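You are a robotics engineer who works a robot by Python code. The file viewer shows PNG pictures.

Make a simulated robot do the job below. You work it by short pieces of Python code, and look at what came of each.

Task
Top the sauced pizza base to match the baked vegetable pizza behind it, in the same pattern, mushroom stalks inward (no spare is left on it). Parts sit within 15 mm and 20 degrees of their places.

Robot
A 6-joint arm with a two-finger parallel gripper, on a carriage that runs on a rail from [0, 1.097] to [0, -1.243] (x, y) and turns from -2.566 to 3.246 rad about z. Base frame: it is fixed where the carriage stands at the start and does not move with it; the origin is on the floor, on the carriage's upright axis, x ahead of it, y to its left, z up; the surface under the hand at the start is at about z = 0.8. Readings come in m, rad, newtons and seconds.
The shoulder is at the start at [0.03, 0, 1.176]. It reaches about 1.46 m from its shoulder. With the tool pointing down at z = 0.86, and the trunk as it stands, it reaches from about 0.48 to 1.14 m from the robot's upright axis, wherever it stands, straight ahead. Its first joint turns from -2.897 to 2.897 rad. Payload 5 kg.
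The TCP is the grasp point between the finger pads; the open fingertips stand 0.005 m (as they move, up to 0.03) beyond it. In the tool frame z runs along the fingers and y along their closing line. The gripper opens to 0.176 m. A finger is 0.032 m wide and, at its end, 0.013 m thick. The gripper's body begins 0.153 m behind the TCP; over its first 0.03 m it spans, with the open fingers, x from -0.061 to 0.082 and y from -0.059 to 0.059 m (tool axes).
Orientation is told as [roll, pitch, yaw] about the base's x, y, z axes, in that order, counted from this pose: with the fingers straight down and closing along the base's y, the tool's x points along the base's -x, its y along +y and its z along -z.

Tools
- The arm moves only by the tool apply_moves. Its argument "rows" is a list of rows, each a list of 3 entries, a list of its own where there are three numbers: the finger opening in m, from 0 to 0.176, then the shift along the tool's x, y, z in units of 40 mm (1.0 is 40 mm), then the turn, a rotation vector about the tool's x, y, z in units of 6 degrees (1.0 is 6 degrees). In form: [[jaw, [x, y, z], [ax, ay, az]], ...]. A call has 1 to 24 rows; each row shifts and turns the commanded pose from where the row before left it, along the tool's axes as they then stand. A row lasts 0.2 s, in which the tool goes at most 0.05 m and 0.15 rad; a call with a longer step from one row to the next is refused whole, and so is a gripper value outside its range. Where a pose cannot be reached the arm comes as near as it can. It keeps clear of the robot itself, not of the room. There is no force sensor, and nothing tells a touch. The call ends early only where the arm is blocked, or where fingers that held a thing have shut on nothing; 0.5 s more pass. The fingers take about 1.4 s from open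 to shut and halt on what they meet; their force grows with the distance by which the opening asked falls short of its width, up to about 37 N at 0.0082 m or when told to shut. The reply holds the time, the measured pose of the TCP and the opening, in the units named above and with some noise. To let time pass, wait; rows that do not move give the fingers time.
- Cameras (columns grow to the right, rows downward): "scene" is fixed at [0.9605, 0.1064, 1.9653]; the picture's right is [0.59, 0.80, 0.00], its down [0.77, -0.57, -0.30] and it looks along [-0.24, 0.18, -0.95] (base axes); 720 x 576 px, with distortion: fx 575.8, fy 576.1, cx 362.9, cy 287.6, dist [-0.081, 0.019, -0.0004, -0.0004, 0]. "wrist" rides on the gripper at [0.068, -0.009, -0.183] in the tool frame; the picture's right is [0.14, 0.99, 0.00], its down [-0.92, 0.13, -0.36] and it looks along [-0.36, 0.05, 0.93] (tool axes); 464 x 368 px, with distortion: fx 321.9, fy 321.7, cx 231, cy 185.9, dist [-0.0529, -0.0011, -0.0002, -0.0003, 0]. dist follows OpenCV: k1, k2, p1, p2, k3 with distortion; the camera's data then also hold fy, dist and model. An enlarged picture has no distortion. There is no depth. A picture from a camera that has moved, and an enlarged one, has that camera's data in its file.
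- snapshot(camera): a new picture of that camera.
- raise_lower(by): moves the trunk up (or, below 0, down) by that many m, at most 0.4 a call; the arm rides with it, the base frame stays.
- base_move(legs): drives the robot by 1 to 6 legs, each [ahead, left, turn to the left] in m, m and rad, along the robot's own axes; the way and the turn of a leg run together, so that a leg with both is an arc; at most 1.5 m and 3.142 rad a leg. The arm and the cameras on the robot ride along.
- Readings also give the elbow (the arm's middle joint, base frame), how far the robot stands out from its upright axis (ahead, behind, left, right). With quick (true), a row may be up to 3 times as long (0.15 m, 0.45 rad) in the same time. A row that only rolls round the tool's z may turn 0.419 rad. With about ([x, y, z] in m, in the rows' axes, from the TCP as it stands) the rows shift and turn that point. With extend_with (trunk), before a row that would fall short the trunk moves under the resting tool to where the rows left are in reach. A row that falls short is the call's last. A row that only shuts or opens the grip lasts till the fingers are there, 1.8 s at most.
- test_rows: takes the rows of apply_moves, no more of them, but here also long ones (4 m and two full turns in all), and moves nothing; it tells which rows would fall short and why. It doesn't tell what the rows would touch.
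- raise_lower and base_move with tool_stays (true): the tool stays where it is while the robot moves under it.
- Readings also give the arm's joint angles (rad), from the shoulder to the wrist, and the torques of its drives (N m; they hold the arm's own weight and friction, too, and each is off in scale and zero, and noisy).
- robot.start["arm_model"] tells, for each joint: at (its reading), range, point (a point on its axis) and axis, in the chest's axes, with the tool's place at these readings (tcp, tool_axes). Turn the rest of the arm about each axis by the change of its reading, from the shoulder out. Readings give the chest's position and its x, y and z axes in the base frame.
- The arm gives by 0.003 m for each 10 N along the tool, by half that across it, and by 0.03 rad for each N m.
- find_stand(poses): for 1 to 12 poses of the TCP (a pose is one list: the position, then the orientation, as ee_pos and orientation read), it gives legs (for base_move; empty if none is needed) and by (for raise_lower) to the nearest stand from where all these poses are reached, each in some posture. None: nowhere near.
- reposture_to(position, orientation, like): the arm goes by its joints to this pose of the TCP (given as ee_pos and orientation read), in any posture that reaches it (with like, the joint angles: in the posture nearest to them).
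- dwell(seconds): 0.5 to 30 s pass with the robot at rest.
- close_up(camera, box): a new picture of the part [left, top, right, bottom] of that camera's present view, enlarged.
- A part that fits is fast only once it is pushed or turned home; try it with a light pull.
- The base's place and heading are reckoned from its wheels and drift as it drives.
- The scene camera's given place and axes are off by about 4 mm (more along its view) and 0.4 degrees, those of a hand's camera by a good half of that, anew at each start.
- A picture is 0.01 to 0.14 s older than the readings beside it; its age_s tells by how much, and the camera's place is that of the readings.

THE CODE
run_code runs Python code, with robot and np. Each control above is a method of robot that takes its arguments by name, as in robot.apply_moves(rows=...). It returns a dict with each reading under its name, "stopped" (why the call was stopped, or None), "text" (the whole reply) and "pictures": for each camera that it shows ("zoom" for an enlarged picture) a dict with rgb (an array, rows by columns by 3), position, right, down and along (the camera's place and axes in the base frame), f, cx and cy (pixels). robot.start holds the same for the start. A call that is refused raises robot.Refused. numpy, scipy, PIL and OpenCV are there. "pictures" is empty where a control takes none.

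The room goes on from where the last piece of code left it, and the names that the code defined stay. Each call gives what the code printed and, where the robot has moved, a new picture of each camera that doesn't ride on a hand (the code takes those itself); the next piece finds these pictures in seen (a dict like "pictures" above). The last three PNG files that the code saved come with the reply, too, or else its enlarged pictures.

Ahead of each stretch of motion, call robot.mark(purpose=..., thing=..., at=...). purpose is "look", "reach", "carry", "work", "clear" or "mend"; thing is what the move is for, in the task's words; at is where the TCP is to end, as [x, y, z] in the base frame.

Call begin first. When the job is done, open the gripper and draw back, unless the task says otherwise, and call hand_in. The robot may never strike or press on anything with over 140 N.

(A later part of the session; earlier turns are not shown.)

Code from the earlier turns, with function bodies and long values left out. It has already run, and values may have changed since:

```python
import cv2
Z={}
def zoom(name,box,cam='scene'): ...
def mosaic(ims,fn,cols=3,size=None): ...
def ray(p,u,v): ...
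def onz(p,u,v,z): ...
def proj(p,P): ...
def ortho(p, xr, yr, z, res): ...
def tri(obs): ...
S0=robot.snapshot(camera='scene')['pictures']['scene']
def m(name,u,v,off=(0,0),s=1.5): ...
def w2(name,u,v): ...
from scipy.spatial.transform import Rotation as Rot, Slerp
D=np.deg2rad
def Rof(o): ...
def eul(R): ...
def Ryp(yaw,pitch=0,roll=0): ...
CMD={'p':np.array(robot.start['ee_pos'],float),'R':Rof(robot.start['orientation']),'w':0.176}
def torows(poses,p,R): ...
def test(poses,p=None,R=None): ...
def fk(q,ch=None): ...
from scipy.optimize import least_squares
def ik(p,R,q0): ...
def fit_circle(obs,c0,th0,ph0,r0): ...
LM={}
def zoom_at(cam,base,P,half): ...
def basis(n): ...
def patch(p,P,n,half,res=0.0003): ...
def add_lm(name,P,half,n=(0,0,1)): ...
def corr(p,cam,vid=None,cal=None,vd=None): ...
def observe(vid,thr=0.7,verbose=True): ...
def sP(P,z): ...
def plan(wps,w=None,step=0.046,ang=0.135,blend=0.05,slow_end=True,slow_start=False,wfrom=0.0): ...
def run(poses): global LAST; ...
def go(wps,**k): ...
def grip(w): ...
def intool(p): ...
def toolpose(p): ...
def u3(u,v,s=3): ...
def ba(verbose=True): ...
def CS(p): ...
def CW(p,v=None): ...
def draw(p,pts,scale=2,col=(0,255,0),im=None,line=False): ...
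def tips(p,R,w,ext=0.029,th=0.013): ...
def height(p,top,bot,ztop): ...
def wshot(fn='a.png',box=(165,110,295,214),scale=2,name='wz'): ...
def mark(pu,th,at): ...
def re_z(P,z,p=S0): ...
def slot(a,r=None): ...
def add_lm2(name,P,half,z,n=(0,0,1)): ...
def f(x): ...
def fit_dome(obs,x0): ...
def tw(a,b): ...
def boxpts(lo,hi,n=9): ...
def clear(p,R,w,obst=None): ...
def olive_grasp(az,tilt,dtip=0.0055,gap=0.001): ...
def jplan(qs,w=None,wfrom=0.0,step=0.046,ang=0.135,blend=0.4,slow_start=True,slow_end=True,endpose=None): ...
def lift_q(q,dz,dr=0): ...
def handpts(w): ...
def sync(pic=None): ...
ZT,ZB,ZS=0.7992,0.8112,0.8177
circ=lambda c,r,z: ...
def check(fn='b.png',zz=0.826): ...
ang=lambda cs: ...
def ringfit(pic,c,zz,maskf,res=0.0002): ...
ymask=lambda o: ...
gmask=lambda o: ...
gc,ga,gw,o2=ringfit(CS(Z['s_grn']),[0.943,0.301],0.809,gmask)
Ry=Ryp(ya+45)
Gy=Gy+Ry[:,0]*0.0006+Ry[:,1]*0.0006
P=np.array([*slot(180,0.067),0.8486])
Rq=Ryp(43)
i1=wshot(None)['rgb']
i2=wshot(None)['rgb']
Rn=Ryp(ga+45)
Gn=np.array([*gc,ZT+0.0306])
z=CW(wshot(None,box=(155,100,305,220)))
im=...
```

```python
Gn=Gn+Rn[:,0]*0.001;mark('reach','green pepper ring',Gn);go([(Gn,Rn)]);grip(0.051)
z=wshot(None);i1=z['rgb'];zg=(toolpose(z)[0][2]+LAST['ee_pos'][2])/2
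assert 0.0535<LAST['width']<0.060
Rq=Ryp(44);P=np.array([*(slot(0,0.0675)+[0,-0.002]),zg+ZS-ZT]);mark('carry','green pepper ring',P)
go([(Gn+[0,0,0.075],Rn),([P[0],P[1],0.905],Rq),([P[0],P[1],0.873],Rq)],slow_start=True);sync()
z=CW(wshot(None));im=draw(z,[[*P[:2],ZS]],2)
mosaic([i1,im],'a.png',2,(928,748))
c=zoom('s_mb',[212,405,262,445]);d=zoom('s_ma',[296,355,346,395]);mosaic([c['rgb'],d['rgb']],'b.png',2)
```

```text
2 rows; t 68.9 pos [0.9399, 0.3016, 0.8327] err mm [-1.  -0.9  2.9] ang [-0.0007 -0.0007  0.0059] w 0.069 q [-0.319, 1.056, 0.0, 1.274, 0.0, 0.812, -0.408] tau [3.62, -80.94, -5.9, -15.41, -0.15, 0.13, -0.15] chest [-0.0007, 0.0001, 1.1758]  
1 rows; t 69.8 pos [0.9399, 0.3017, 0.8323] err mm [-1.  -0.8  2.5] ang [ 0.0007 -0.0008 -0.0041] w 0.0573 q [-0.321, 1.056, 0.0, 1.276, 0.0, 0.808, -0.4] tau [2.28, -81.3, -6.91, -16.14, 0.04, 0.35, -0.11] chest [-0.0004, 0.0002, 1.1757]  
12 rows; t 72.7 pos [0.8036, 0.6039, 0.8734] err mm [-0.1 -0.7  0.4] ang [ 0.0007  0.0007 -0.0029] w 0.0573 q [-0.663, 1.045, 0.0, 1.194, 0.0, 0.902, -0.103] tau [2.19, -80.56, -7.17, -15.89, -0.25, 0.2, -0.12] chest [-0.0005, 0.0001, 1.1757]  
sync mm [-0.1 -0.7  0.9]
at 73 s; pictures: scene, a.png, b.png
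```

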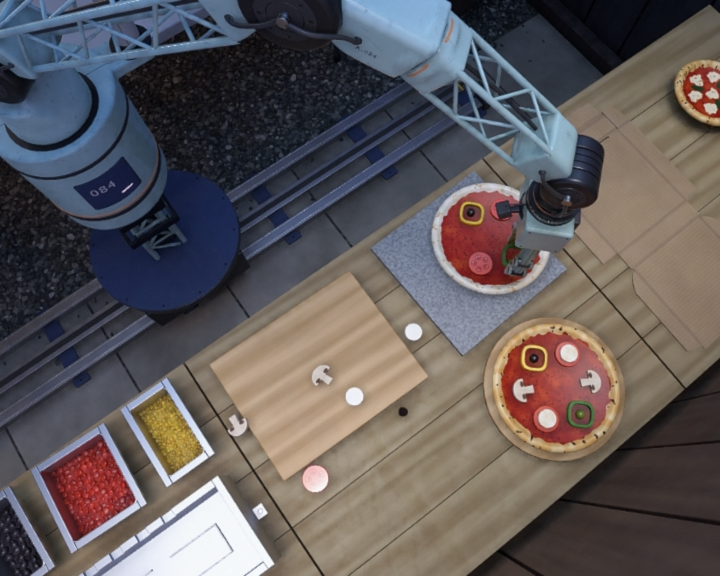

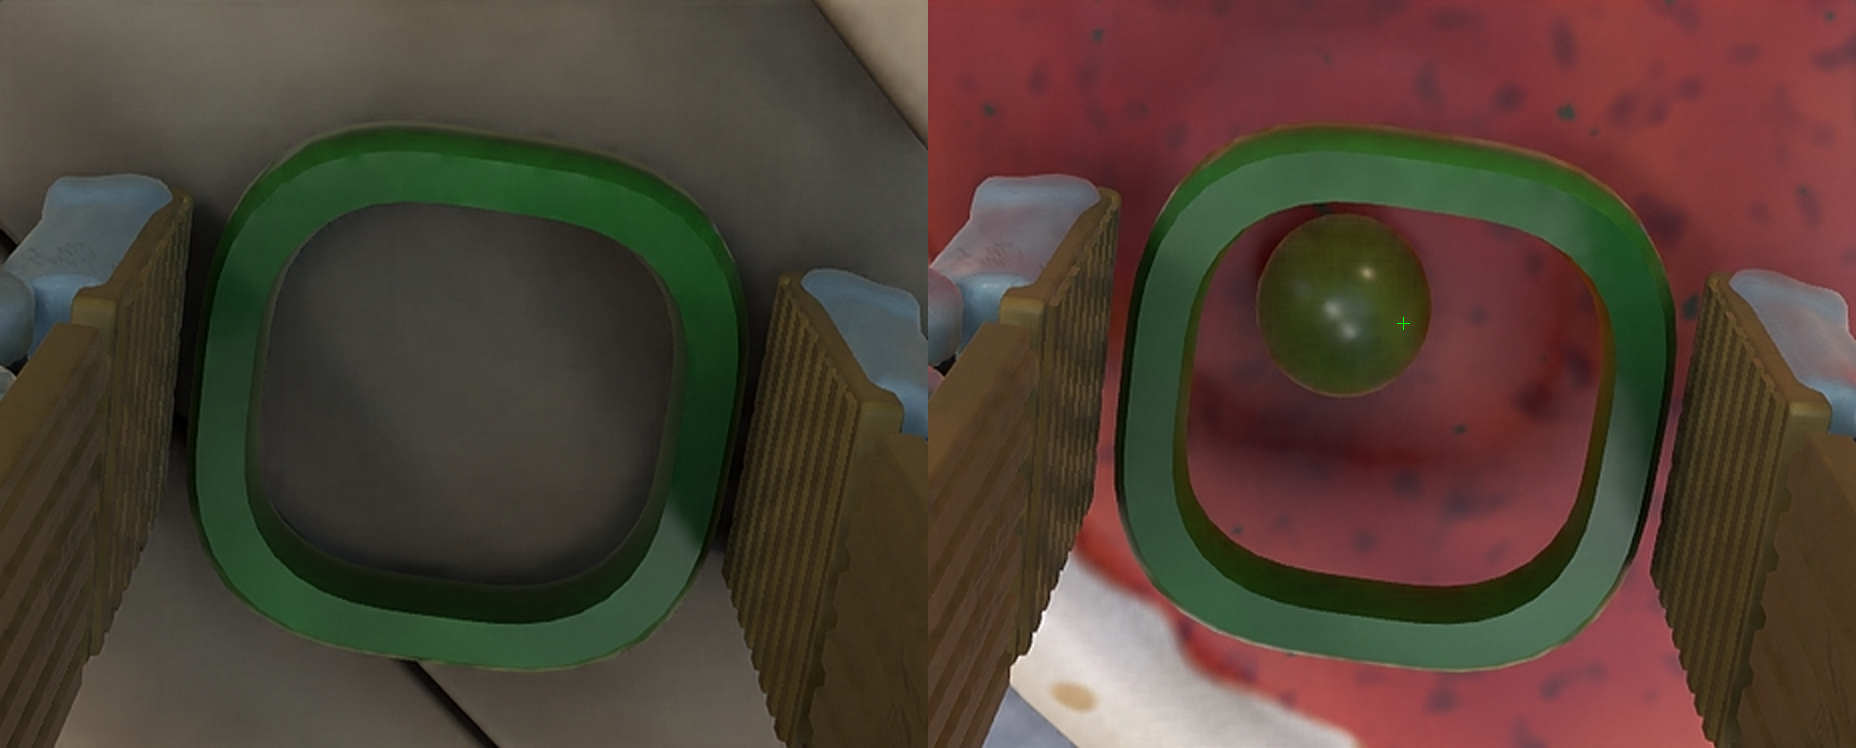

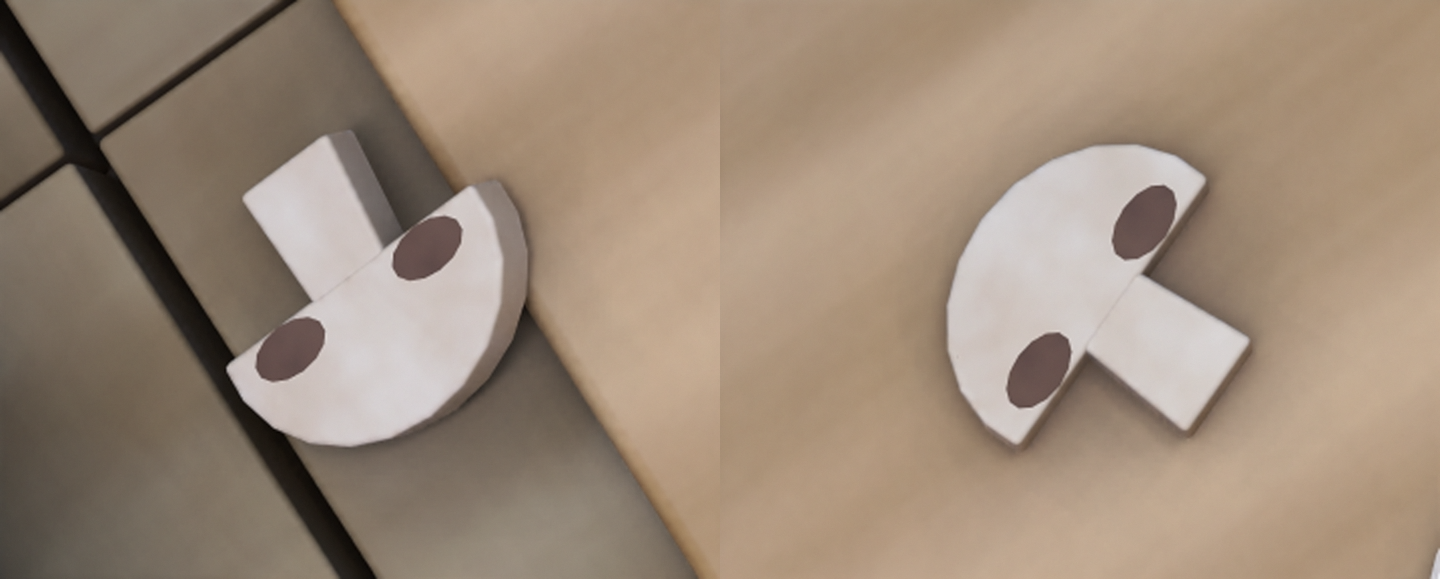

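```python
zs=CS(Z['s_ma']);ZM=0.8202
MA=np.array([onz(zs,*c,ZM) for c in [(467,433),(529,341),(297,446),(485,177),(319,370),(424,222)]])
u=(MA[3]-MA[2])+(MA[5]-MA[4]);u/=np.linalg.norm(u);sA=np.array([u[1],-u[0],0]);aA=np.rad2deg(np.arctan2(sA[1],sA[0]))
arc=np.array([onz(zs,*c,ZM) for c in[(240,252),(263,213),(296,180),(228,300)]]);end=MA[:2].mean(0);Lm=-((arc-end)@sA).min();cA=end-sA*Lm/2;cA=cA+u*((MA.mean(0)-cA)@u)
TM=np.c_[(MA-cA)@sA,(MA-cA)@u,np.zeros(6)];print(cA,aA,Lm,TM)
zb=CS(Z['s_mb']);uvB=np.array([(328,134),(243,197),(474,186),(227,369),(427,248),(291,349)])
def mpose(x): return x[:3],Rot.from_rotvec([x[3],x[4],0]).as_matrix()@Rot.from_rotvec([0,0,x[5]]).as_matrix()
def f(x):
    c,R=mpose(x);return np.r_[((proj(zb,c+TM@R.T)-uvB)/zb['f']*1200).ravel(),((c+R@(TM[3]-[0,0,0.009]))[2]-ZT)*1000]
s=least_squares(f,[0.746,-0.05,0.815,0.3,0,D(183)],x_scale=[.001]*3+[.1]*3);print(s.x,np.rad2deg(s.x[3:]),np.abs(s.fun).max());XB=s.x
P[1]-=0.0012;P[2]=0.8495;mark('carry','green pepper ring',P);go([(P,Rq)]);i1=wshot(None)['rgb']
mark('clear','green pepper ring',P+[0,0,0.05]);grip(0.063);i2=wshot(None)['rgb']
Ra=Ryp(aA+90);Ga=np.array([cA[0],cA[1],ZB+0.0305]);mark('reach','first mushroom slice',Ga)
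go([(P+[0,0,0.06],Rq),([*Ga[:2],0.905],Ra),([*Ga[:2],0.868],Ra)],slow_start=True,w=0.055,wfrom=1.0);sync()
z=CW(wshot(None));im=None
for Q in tips(Ga,Ra,0.055,0.03): im=draw(z,Q,2,im=im,line=True)
mosaic([i1,i2,draw(z,[cA,*MA],2,im=im)],'a.png',3,(620,500));_=check()
```

```text
[0.7654 0.1414 0.8202] 19.405333516579983 0.0410548864655082 [[ 0.0206 -0.0078  0.    ]
 [ 0.0204  0.0074  0.    ]
 [ 0.0023 -0.0225  0.    ]
 [ 0.0021  0.0226  0.    ]
 [-0.0013 -0.0123  0.    ]
 [-0.0012  0.0127  0.    ]]
[ 0.7446 -0.0508  0.8147  0.311  -0.0278  3.0937] [ 17.8202  -1.5916 177.2544] 0.31334263774053955
2 rows; t 73.5 pos [0.8019, 0.6034, 0.8513] err mm [-1.8  0.   1.8] ang [ 0.0007 -0.0021 -0.0029] w 0.0573 q [-0.663, 1.066, 0.0, 1.199, -0.002, 0.874, -0.101] tau [3.06, -80.33, -8.02, -17.08, -0.19, 0.41, -0.11] chest [-0.0006, 0.0001, 1.1758]  
1 rows; t 74.0 pos [0.802, 0.6034, 0.8508] err mm [-1.7  0.   1.3] ang [-0.0007 -0.0007 -0.0029] w 0.0631 q [-0.663, 1.066, 0.0, 1.199, -0.002, 0.874, -0.101] tau [3.29, -81.51, -5.02, -17.97, -0.16, 0.24, -0.12] chest [-0.0004, 0.0002, 1.1757]  
14 rows; t 77.3 pos [0.7666, 0.1402, 0.872] err mm [ 1.2 -1.2  4. ] ang [ 0.0042 -0.0028  0.0015] w 0.0551 q [-0.188, 0.789, 0.0, 1.876, 0.005, 0.476, -1.728] tau [2.63, -63.65, -6.71, -9.07, -0.08, 0.18, -0.3] chest [-0.0007, 0.0002, 1.1758]  
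sync mm [ 0.6 -1.   3.9]
at 77 s; pictures: scene, a.png, b.png
```

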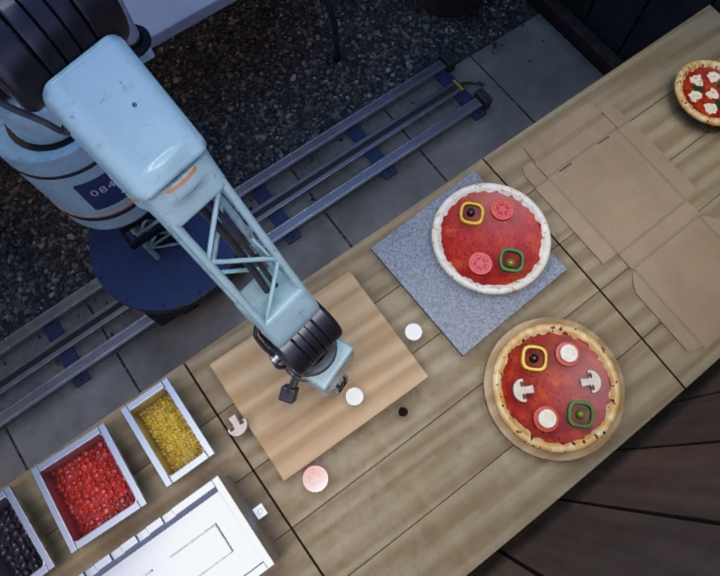

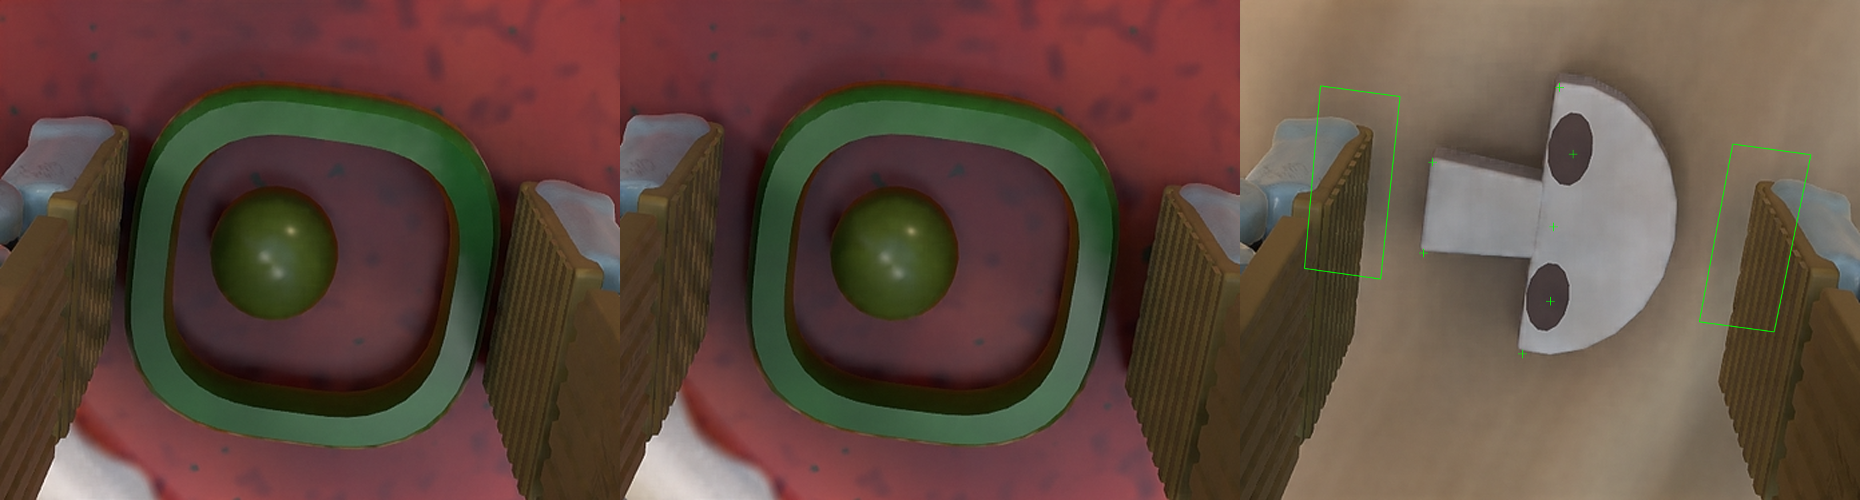

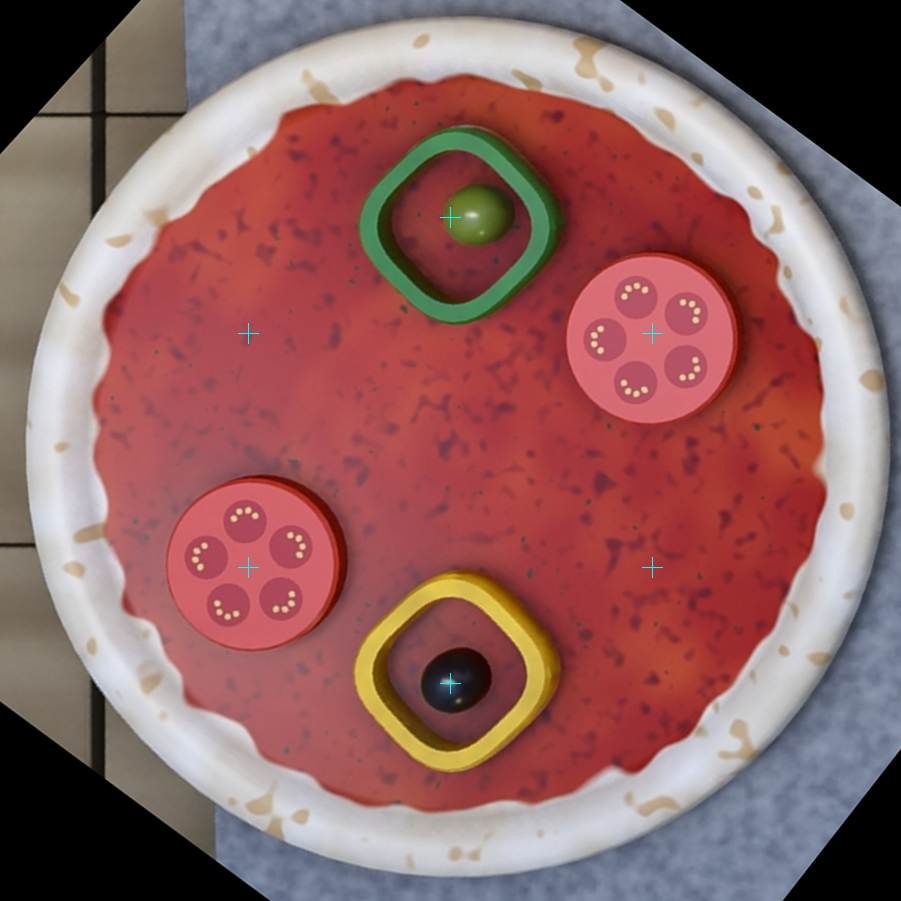

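```python
LM['mushA']['alive']=False;Ga[2]=ZB+0.0298
mark('reach','first mushroom slice',Ga);go([(Ga,Ra)]);grip(0.035)
z=wshot(None);i1=z['rgb'];zg=(toolpose(z)[0][2]+LAST['ee_pos'][2])/2
if LAST['width']>0.038:
    Rq=Ryp(150);P=np.array([*slot(240,0.0695),zg+ZS-ZB-0.0007]);mark('carry','first mushroom slice',P)
    go([(Ga+[0,0,0.062],Ra),([P[0],P[1],0.905],Rq),([P[0],P[1],0.870],Rq)],slow_start=True);sync()
z=CW(wshot(None));im=draw(z,[[*P[:2],ZS]],2)
mosaic([i1,im],'a.png',2,(928,748))
```

```text
2 rows; t 78.0 pos [0.7671, 0.1411, 0.8421] err mm [ 1.7 -0.3  1.1] ang [ 0.0019 -0.0025  0.0015] w 0.0551 q [-0.19, 0.831, 0.0, 1.873, 0.0, 0.438, -1.721] tau [2.47, -61.37, -6.88, -8.99, -0.32, 0.47, 0.1] chest [-0.0008, 0.0001, 1.1758]  
1 rows; t 79.2 pos [0.7676, 0.1417, 0.8411] err mm [2.2 0.3 0.1] ang [ 0.0007 -0.0019  0.0015] w 0.0408 q [-0.19, 0.831, 0.0, 1.873, -0.002, 0.44, -1.721] tau [1.98, -60.68, -7.19, -7.59, -0.25, 0.88, 0.06] chest [-0.0005, 0.0002, 1.1758]  
13 rows; t 82.3 pos [0.6999, 0.5483, 0.8678] err mm [-1.5  1.9 -2.2] ang [-0.0012  0.0019  0.003 ] w 0.0408 q [-0.684, 0.906, 0.0, 1.566, 0.003, 0.672, -1.939] tau [3.13, -71.46, -6.26, -13.63, -0.22, 0.32, -0.15] chest [-0.0006, 0.0001, 1.1758]  
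sync mm [-1.8  1.8 -2.3]
at 82 s; pictures: scene, a.png
```

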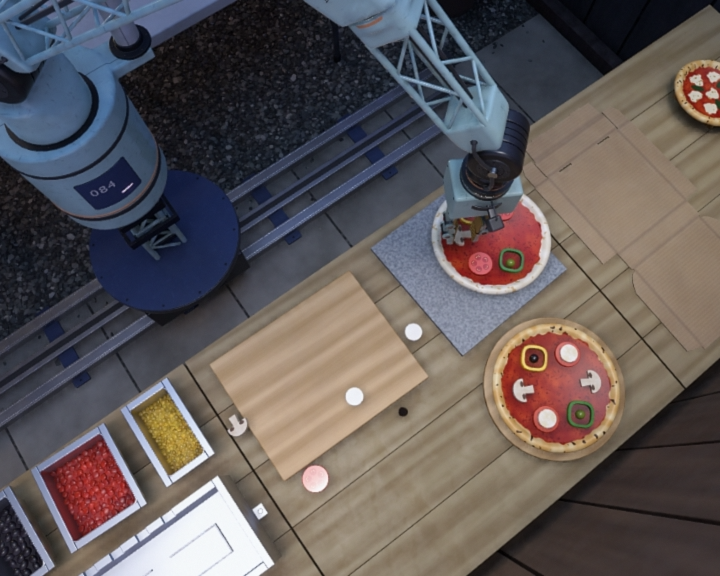

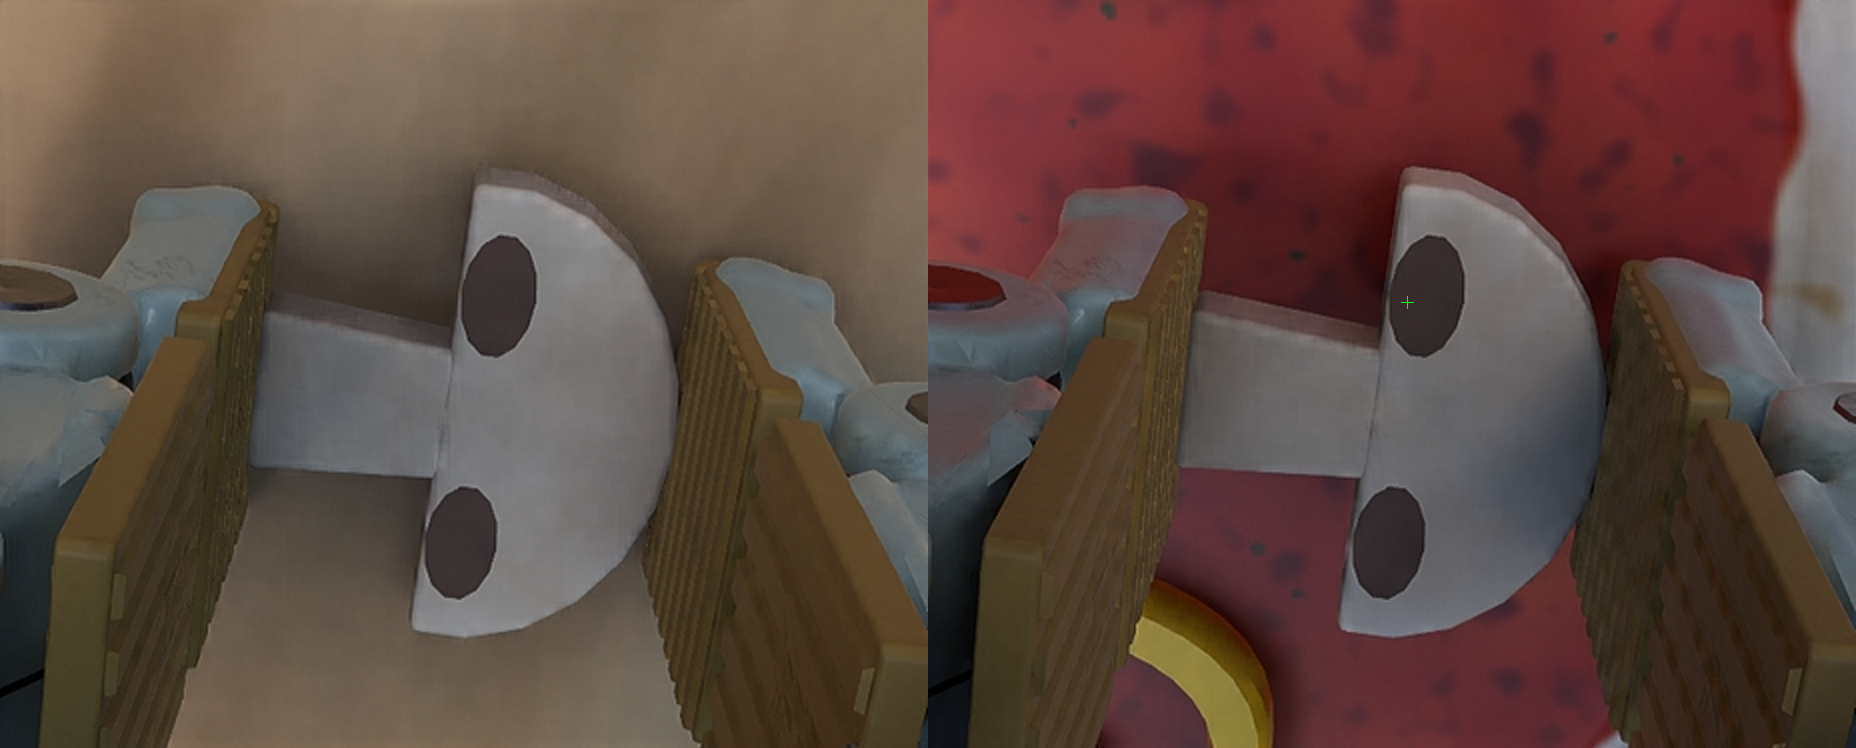

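```python
P[2]=0.8478;mark('carry','first mushroom slice',P);go([(P,Rq)]);i1=wshot(None)['rgb']
mark('clear','first mushroom slice',P+[0,0,0.05]);grip(0.048);i2=wshot(None)['rgb']
c=zoom('s_mb2',[212,405,262,445]);dd=np.abs(cv2.GaussianBlur(c['rgb'],(0,0),3).astype(float)-cv2.GaussianBlur(Z['s_mb']['rgb'],(0,0),3)).max();print('change',dd);assert dd<30
Rm=Rot.from_rotvec([XB[3],-0.01,0]).as_matrix()@Ryp(np.rad2deg(XB[5])-90);nM=-Rm[:,2]
Gm=XB[:3]+nM*(0.030-0.0085)+Rm[:,0]*0.003;print(Gm,nM,Rm[:,0])
pl=plan([(P+[0,0,0.06],Rq),(Gm+nM*0.07,Rm),(Gm+nM*0.028,Rm)],slow_start=True,w=0.055,wfrom=1.0)
print([min((v[0],k,v[1]) for k,v in clear(a,b,w).items()) for a,b,w in pl[-5:]],clear(Gm,Rm,0.055))
t=robot.test_rows(rows=torows(pl[:24],CMD['p'],CMD['R']))['text'];print(len(pl),t);assert t.startswith('every')
cl=clear(Gm,Rm,0.055);assert cl['bin'][0]>0.008 and cl['box'][0]>0.008
mark('reach','second mushroom slice',Gm);run(pl);sync()
z=CW(wshot(None));im=None
for Q in tips(Gm,Rm,0.055,0.03): im=draw(z,Q,2,im=im,line=True)
cB,RB=mpose(XB);mosaic([i2,draw(z,[cB,*(cB+TM@RB.T)],2,im=im)],'a.png',2,(928,748));_=check()
```

```text
2 rows; t 82.9 pos [0.7014, 0.5456, 0.847] err mm [-0.  -0.8 -0.8] ang [-0.0007  0.0027  0.003 ] w 0.0408 q [-0.681, 0.93, 0.0, 1.564, 0.003, 0.651, -1.943] tau [2.18, -75.04, -6.61, -14.34, -0.12, -0.08, -0.05] chest [-0.0004, 0.0002, 1.1757]  
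1 rows; t 83.7 pos [0.7014, 0.5454, 0.847] err mm [-0.  -1.  -0.8] ang [-0.0012  0.0019  0.003 ] w 0.048 q [-0.681, 0.929, 0.0, 1.566, 0.002, 0.649, -1.943] tau [3.94, -73.51, -6.31, -12.18, -0.08, 0.01, -0.04] chest [-0.0004, 0.0002, 1.1757]  
change 9.0
[ 0.7442 -0.0602  0.8343] [-0.0098 -0.306   0.952 ] [-0.0464 -0.9509 -0.3061]
[(0.0591, 'board', 'tip1'), (0.0589, 'board', 'tip1'), (0.0266, 'bin', 'tip-1'), (0.0163, 'bin', 'kn-1'), (0.0182, 'bin', 'kn-1')] {'board': (0.0017, 'tip1'), 'bin': (0.0163, 'kn-1'), 'box': (0.0225, 'kn-1'), 'table': (0.0036, 'tip-1'), 'pizza': (0.5099, 'tip1')}
18 every row is in reach
18 rows; t 87.8 pos [0.7455, -0.0696, 0.8606] err mm [ 1.6 -0.8 -0.3] ang [0.0009 0.0008 0.0022] w 0.0545 q [0.237, 0.812, 0.0, 1.916, 0.599, 0.564, -2.295] tau [2.99, -64.43, -6.21, -8.92, 0.19, 0.89, 0.09] chest [-0.0005, 0.0003, 1.1758]  
sync mm [ 1.1 -0.9 -0.1]
at 88 s; pictures: scene, a.png, b.png
```

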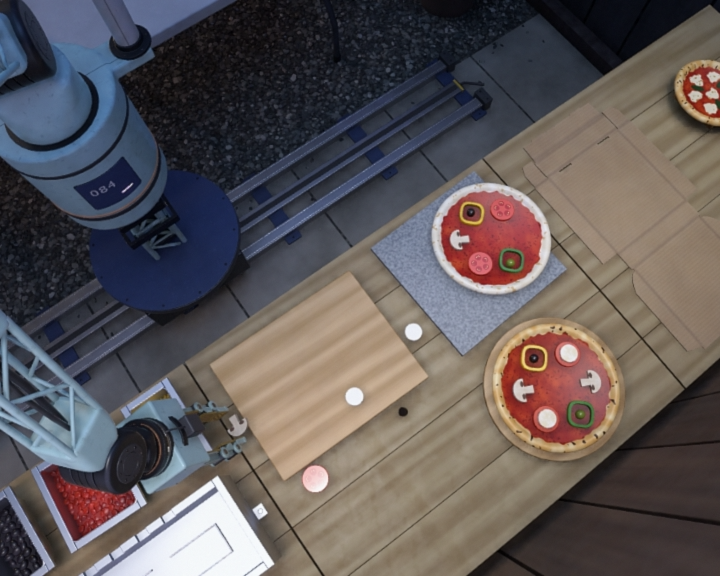

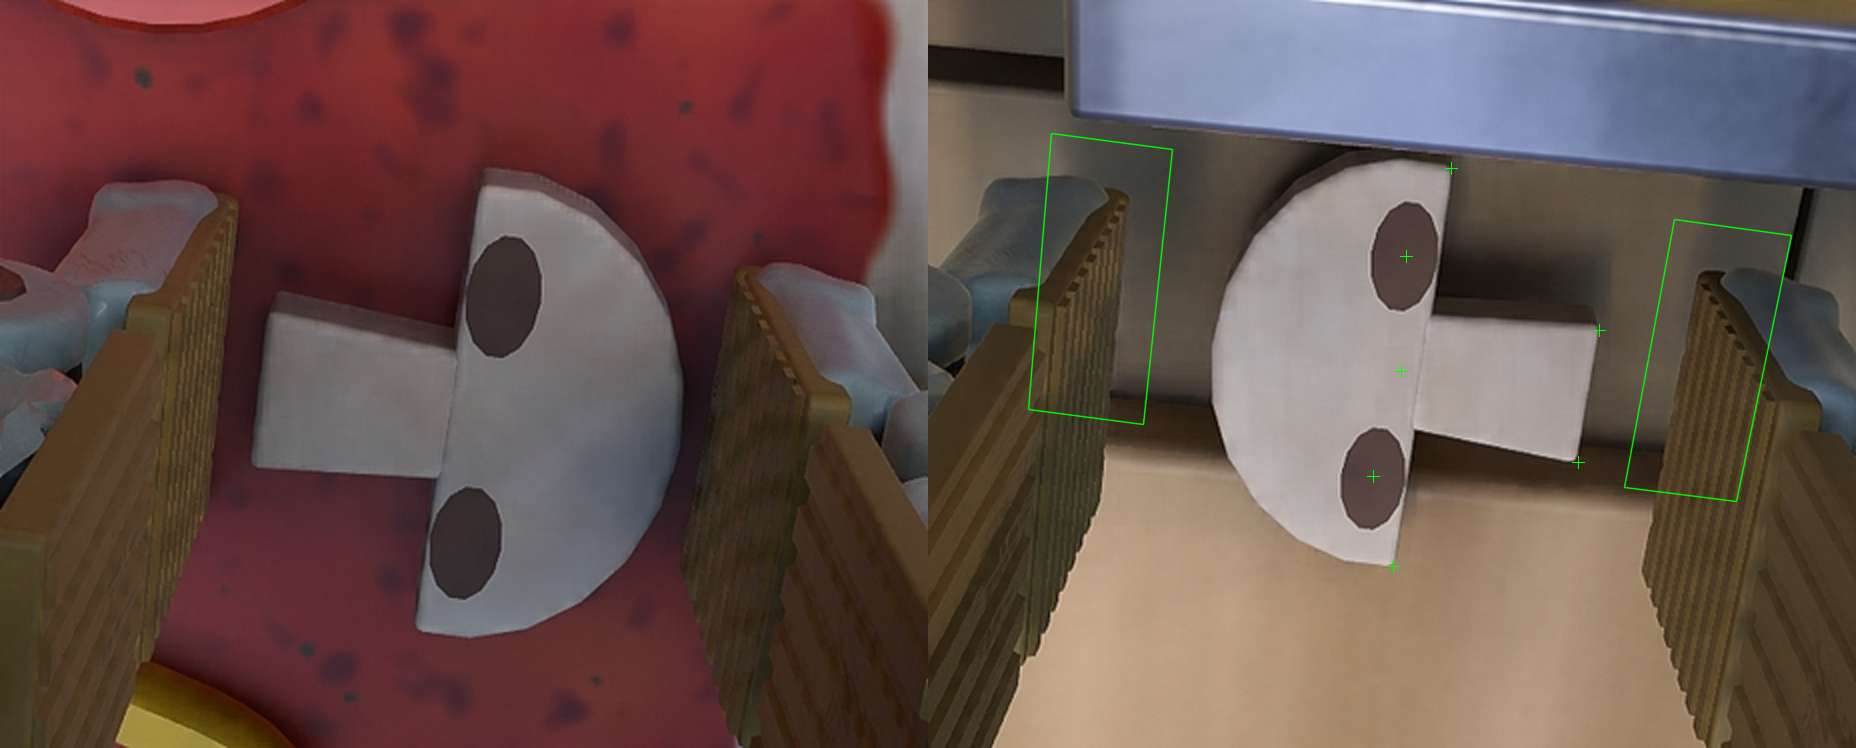

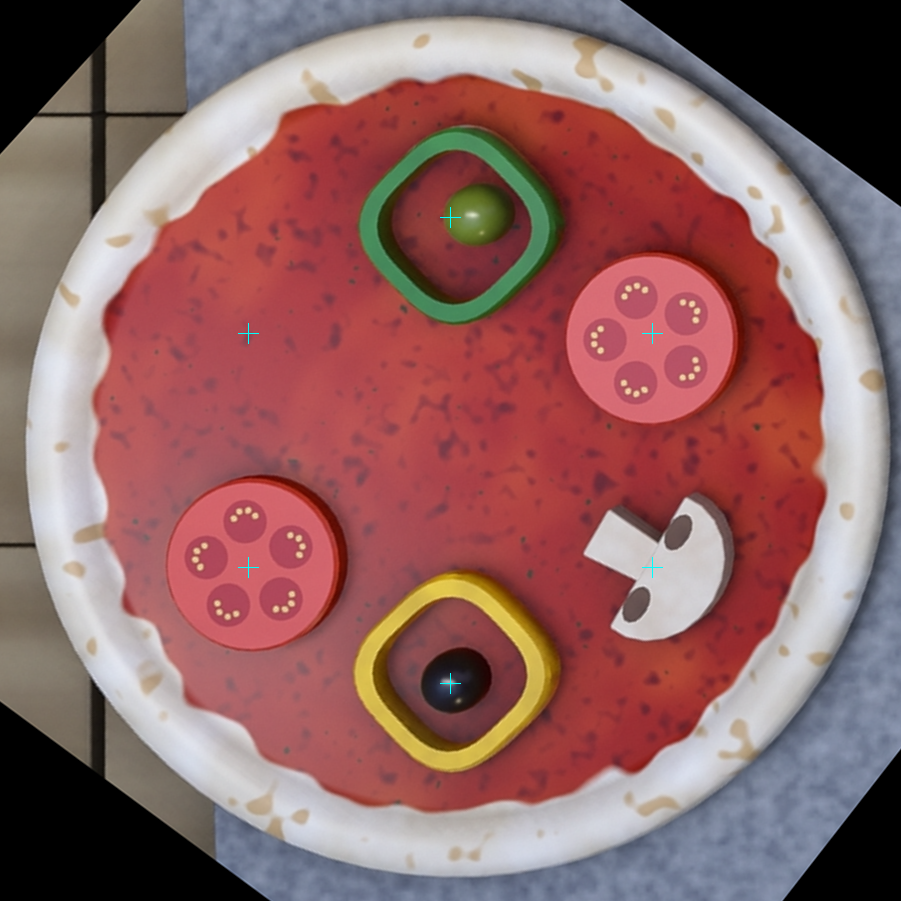

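```python
mark('reach','second mushroom slice',Gm);go([(Gm,Rm)]);grip(0.035)
z=wshot(None);i1=z['rgb'];tp=(toolpose(z)[0]+np.array(LAST['ee_pos']))/2;rel=(XB[:3]-tp)@Rm;print('top face in tool',rel)
if LAST['width']>0.038:
    Rq=Ryp(150);P=np.array([*slot(60,0.0695),ZS+0.009+rel[2]])-Rq[:,0]*rel[0];mark('carry','second mushroom slice',P)
    go([(Gm+[0,0,0.07],Rm),([P[0],P[1],0.91],Rq),([P[0],P[1],0.872],Rq)],slow_start=True);sync()
z=CW(wshot(None));im=draw(z,[[*P[:2],ZS]],2);print(P)
mosaic([i1,im],'a.png',2,(928,748))
wmask=lambda o:o.min(2)>175
c=zoom('s_za',[388,312,438,352]);d=zoom('s_zb',[329,377,379,417]);mosaic([c['rgb'],d['rgb']],'b.png',2)
zA=ringfit(CS(c),onz(CS(S0),413,332,0.808),0.808,wmask);zB=ringfit(CS(d),onz(CS(S0),354,397,0.820),0.820,wmask);print(zA[:3],zB[:3])
```

```text
2 rows; t 88.6 pos [0.7443, -0.0614, 0.8339] err mm [ 0.1 -1.2 -0.4] ang [-0.0011  0.0009  0.0022] w 0.0545 q [0.225, 0.846, 0.0, 1.925, 0.642, 0.524, -2.334] tau [3.87, -64.51, -5.96, -6.9, 0.38, 0.82, -0.06] chest [-0.0006, 0.0002, 1.1758]  
1 rows; t 89.4 pos [0.7444, -0.0614, 0.834] err mm [ 0.2 -1.2 -0.3] ang [-0.0011  0.0009  0.0022] w 0.0409 q [0.225, 0.845, 0.0, 1.925, 0.644, 0.524, -2.335] tau [2.71, -65.36, -6.32, -7.26, 0.34, 0.82, -0.17] chest [-0.0004, 0.0002, 1.1757]  
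top face in tool [-0.0035  0.0001  0.0215]
20 rows; t 93.8 pos [0.7738, 0.6656, 0.8704] err mm [-0.2  0.6 -1.6] ang [-0.001  -0.0017  0.    ] w 0.0409 q [-0.731, 1.072, 0.0, 1.134, -0.002, 0.935, -1.887] tau [3.75, -83.51, -6.3, -17.29, -0.13, 0.31, -0.14] chest [-0.0004, 0.0002, 1.1758]  
sync mm [-0.7  0.4 -1.4]
[0.774  0.665  0.8482]
(array([0.7999, 0.3461]), np.float64(-9.698549271645106), [0.0342, 0.0341, 0.0341, 0.0341]) (array([0.836 , 0.1693]), np.float64(-39.46221330919827), [0.0342, 0.0341, 0.0343, 0.0342])
at 94 s; pictures: scene, a.png, b.png
```

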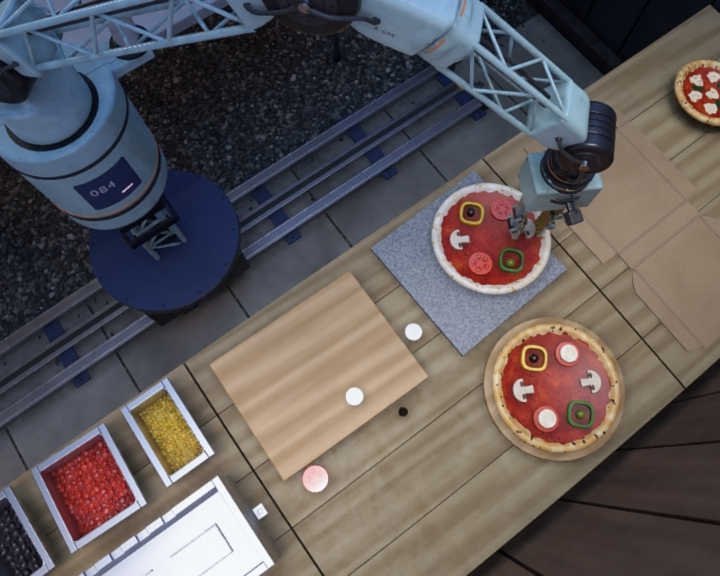

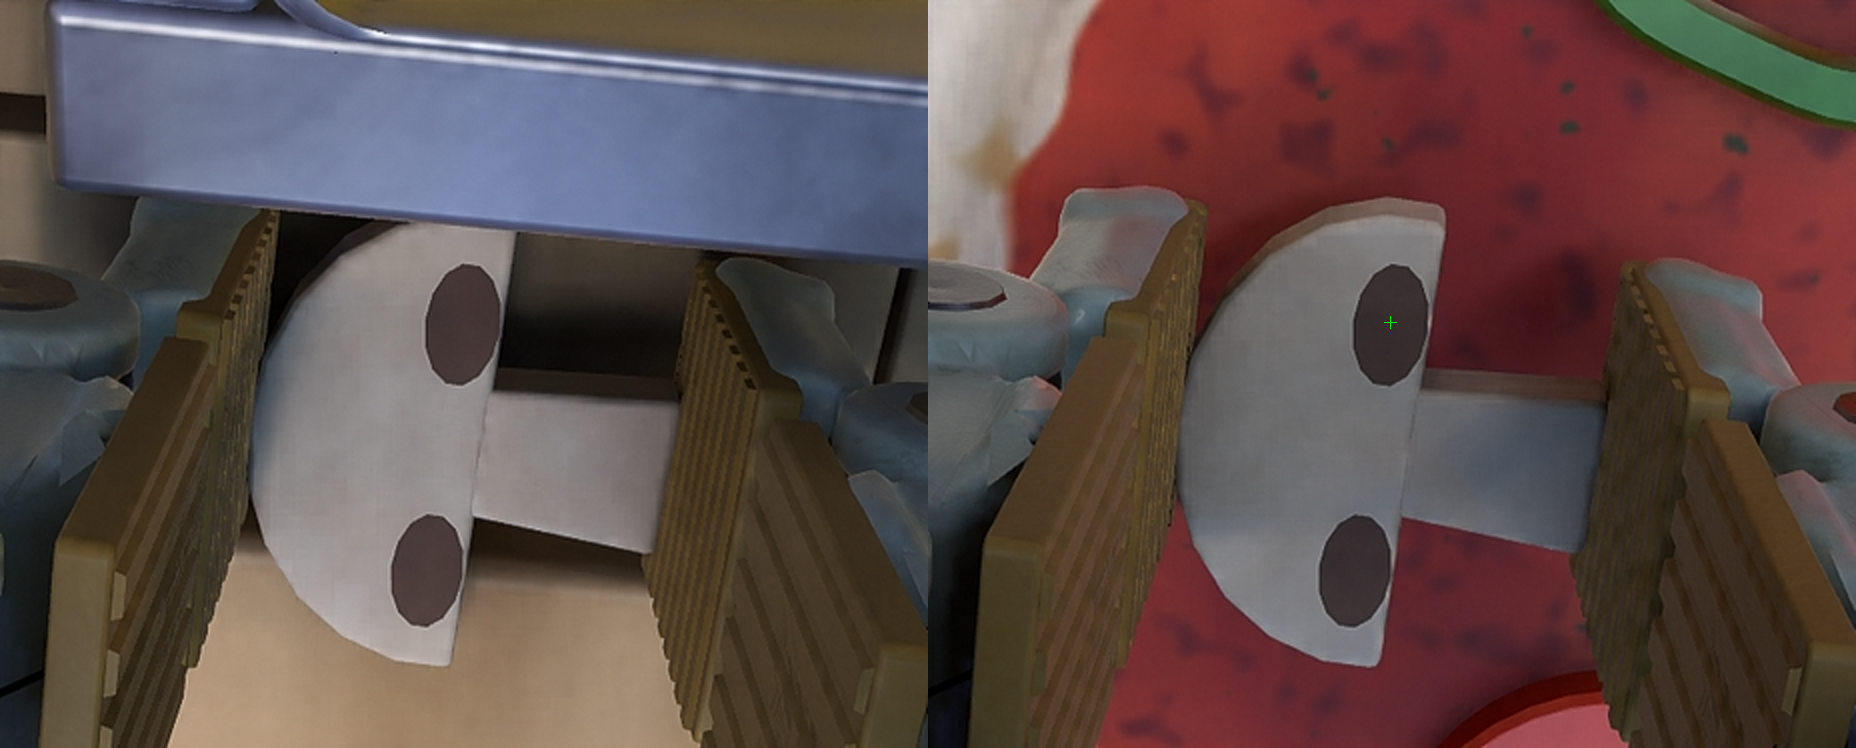

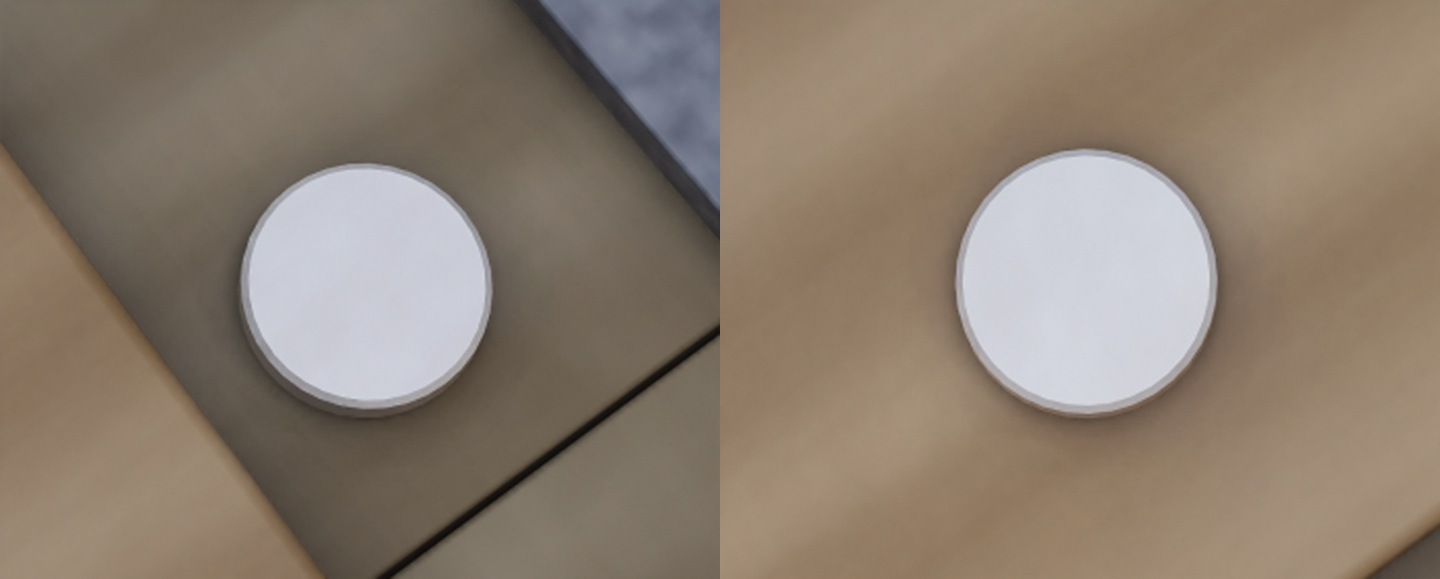

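```python
P[2]=0.8483;mark('carry','second mushroom slice',P);go([(P,Rq)])
mark('clear','second mushroom slice',P+[0,0,0.05]);grip(0.048);i2=wshot(None)['rgb']
Rz=Ryp(90);Gz=np.array([*zA[0],ZT+0.0298]);mark('reach','first mozzarella slice',Gz)
go([(P+[0,0,0.06],Rq),([*Gz[:2],0.90],Rz),([*Gz[:2],0.858],Rz)],slow_start=True,w=0.051,wfrom=1.0);sync()
z=CW(wshot(None));im=None
for Q in tips(Gz,Rz,0.051,0.03): im=draw(z,Q,2,im=im,line=True)
mosaic([i2,draw(z,circ(Gz,0.017,0.808),2,im=im,line=True)],'a.png',2,(928,748));_=check()
```

```text
2 rows; t 94.6 pos [0.7742, 0.6639, 0.8475] err mm [ 0.2 -1.1 -0.8] ang [-0.0026  0.0015 -0.003 ] w 0.0409 q [-0.728, 1.096, 0.0, 1.131, -0.002, 0.918, -1.887] tau [3.12, -84.03, -6.28, -17.67, -0.05, 0.29, -0.15] chest [-0.0004, 0.0002, 1.1757]  
1 rows; t 95.3 pos [0.7744, 0.664, 0.848] err mm [ 0.4 -1.  -0.3] ang [-0.0019 -0.0012 -0.003 ] w 0.0481 q [-0.728, 1.094, 0.0, 1.133, -0.002, 0.916, -1.887] tau [3.71, -83.44, -7.03, -18.12, -0.27, 0.25, -0.16] chest [-0.0004, 0.0002, 1.1757]  
12 rows; t 98.2 pos [0.8008, 0.347, 0.8596] err mm [0.9 0.9 1.6] ang [ 0.     -0.004   0.0062] w 0.0508 q [-0.424, 0.892, 0.0, 1.627, -0.002, 0.621, -1.15] tau [1.65, -71.33, -5.46, -13.86, -0.34, 0.34, -0.11] chest [-0.0006, 0.0001, 1.1757]  
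sync mm [0.6 1.2 1.5]
at 98 s; pictures: scene, a.png, b.png
```

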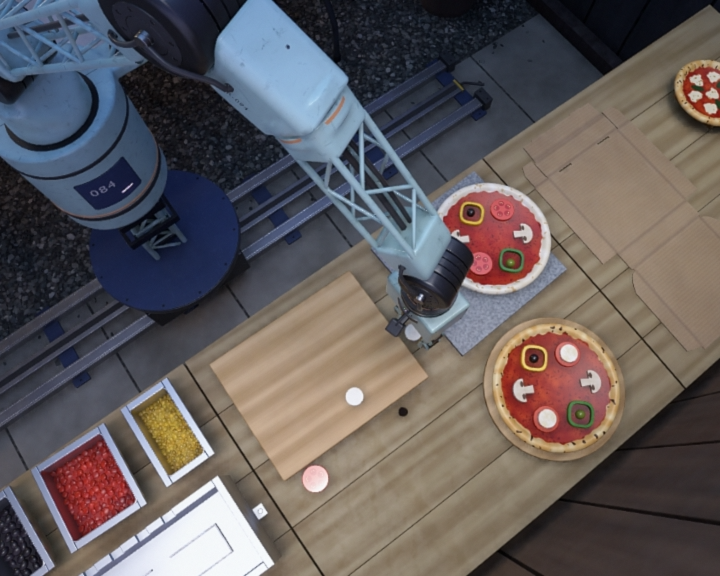

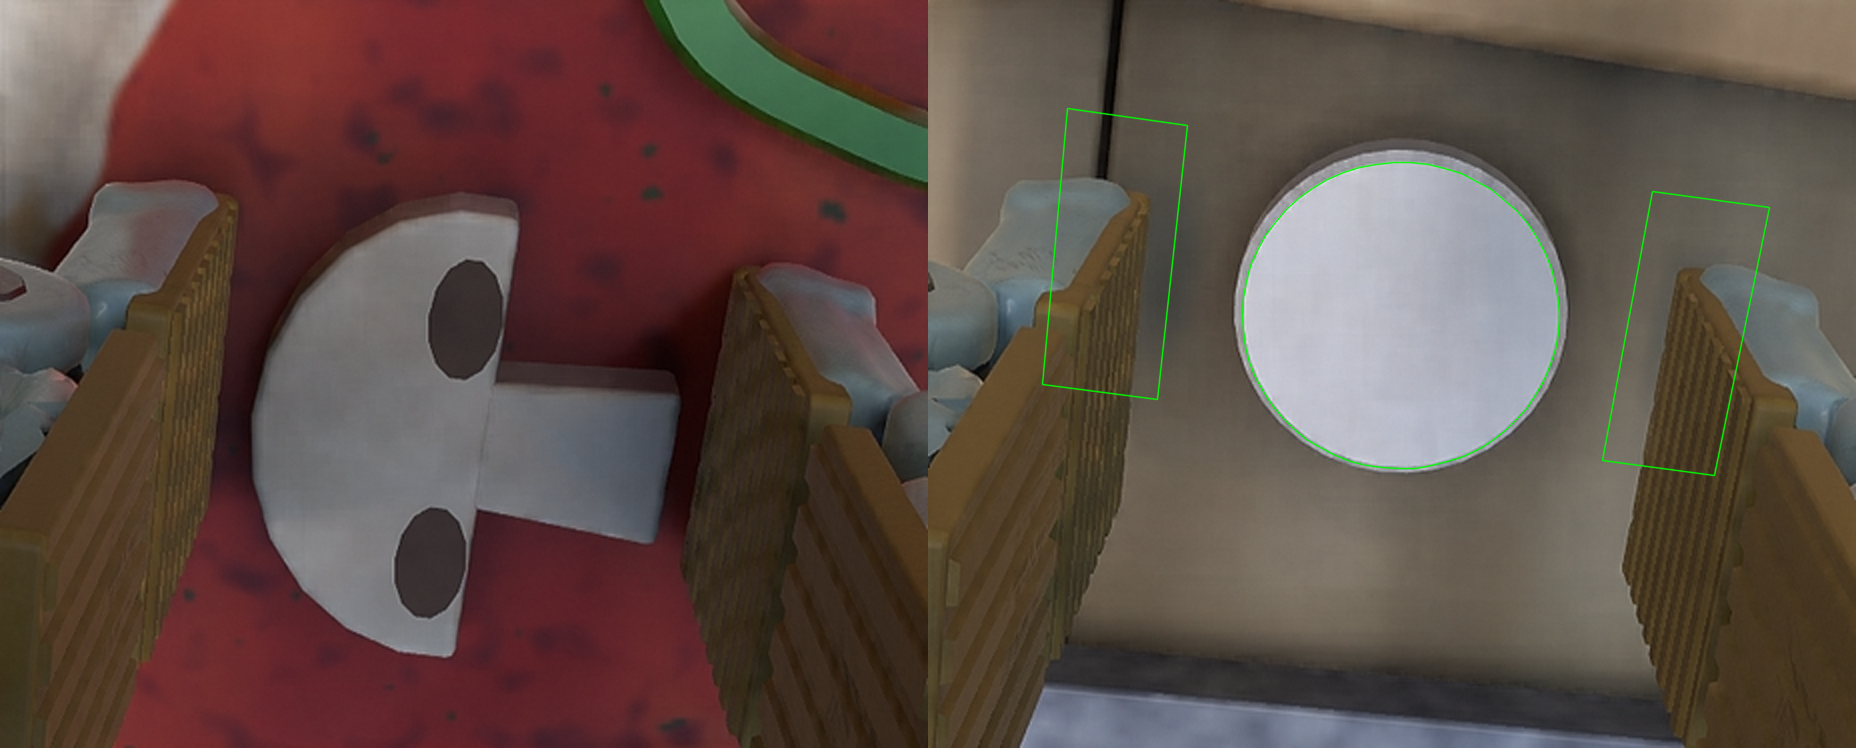

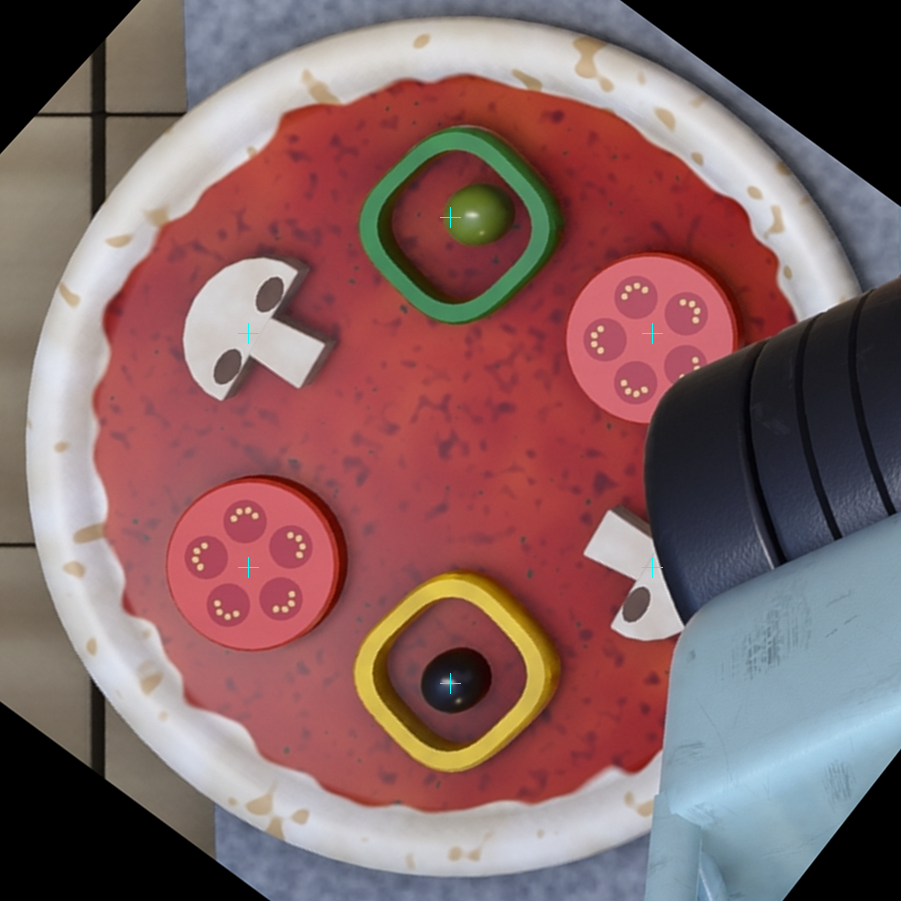

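```python
Gz[2]=ZT+0.0303;mark('reach','first mozzarella slice',Gz);go([(Gz,Rz)]);i1=wshot(None)['rgb'];grip(0.029)
z=wshot(None);zg=(toolpose(z)[0][2]+LAST['ee_pos'][2])/2;print(zg);mosaic([i1,z['rgb']],'a.png',2,(928,748))
```

```text
2 rows; t 99.0 pos [0.7993, 0.3439, 0.8309] err mm [-0.6 -2.2  1.4] ang [-0.001  -0.004   0.0062] w 0.0508 q [-0.422, 0.925, 0.0, 1.632, -0.003, 0.583, -1.15] tau [3.03, -71.89, -6.26, -13.27, -0.14, 0.11, -0.21] chest [-0.0005, 0.0001, 1.1758]  
1 rows; t 100.1 pos [0.8003, 0.3443, 0.8305] err mm [ 0.4 -1.8  1. ] ang [-0.001  -0.004   0.0062] w 0.0357 q [-0.422, 0.927, 0.0, 1.632, -0.003, 0.583, -1.15] tau [3.74, -71.95, -6.02, -13.22, -0.15, 0.21, -0.06] chest [-0.0004, 0.0002, 1.1757]  
0.8300107657647322
at 100 s; pictures: scene, a.png
```

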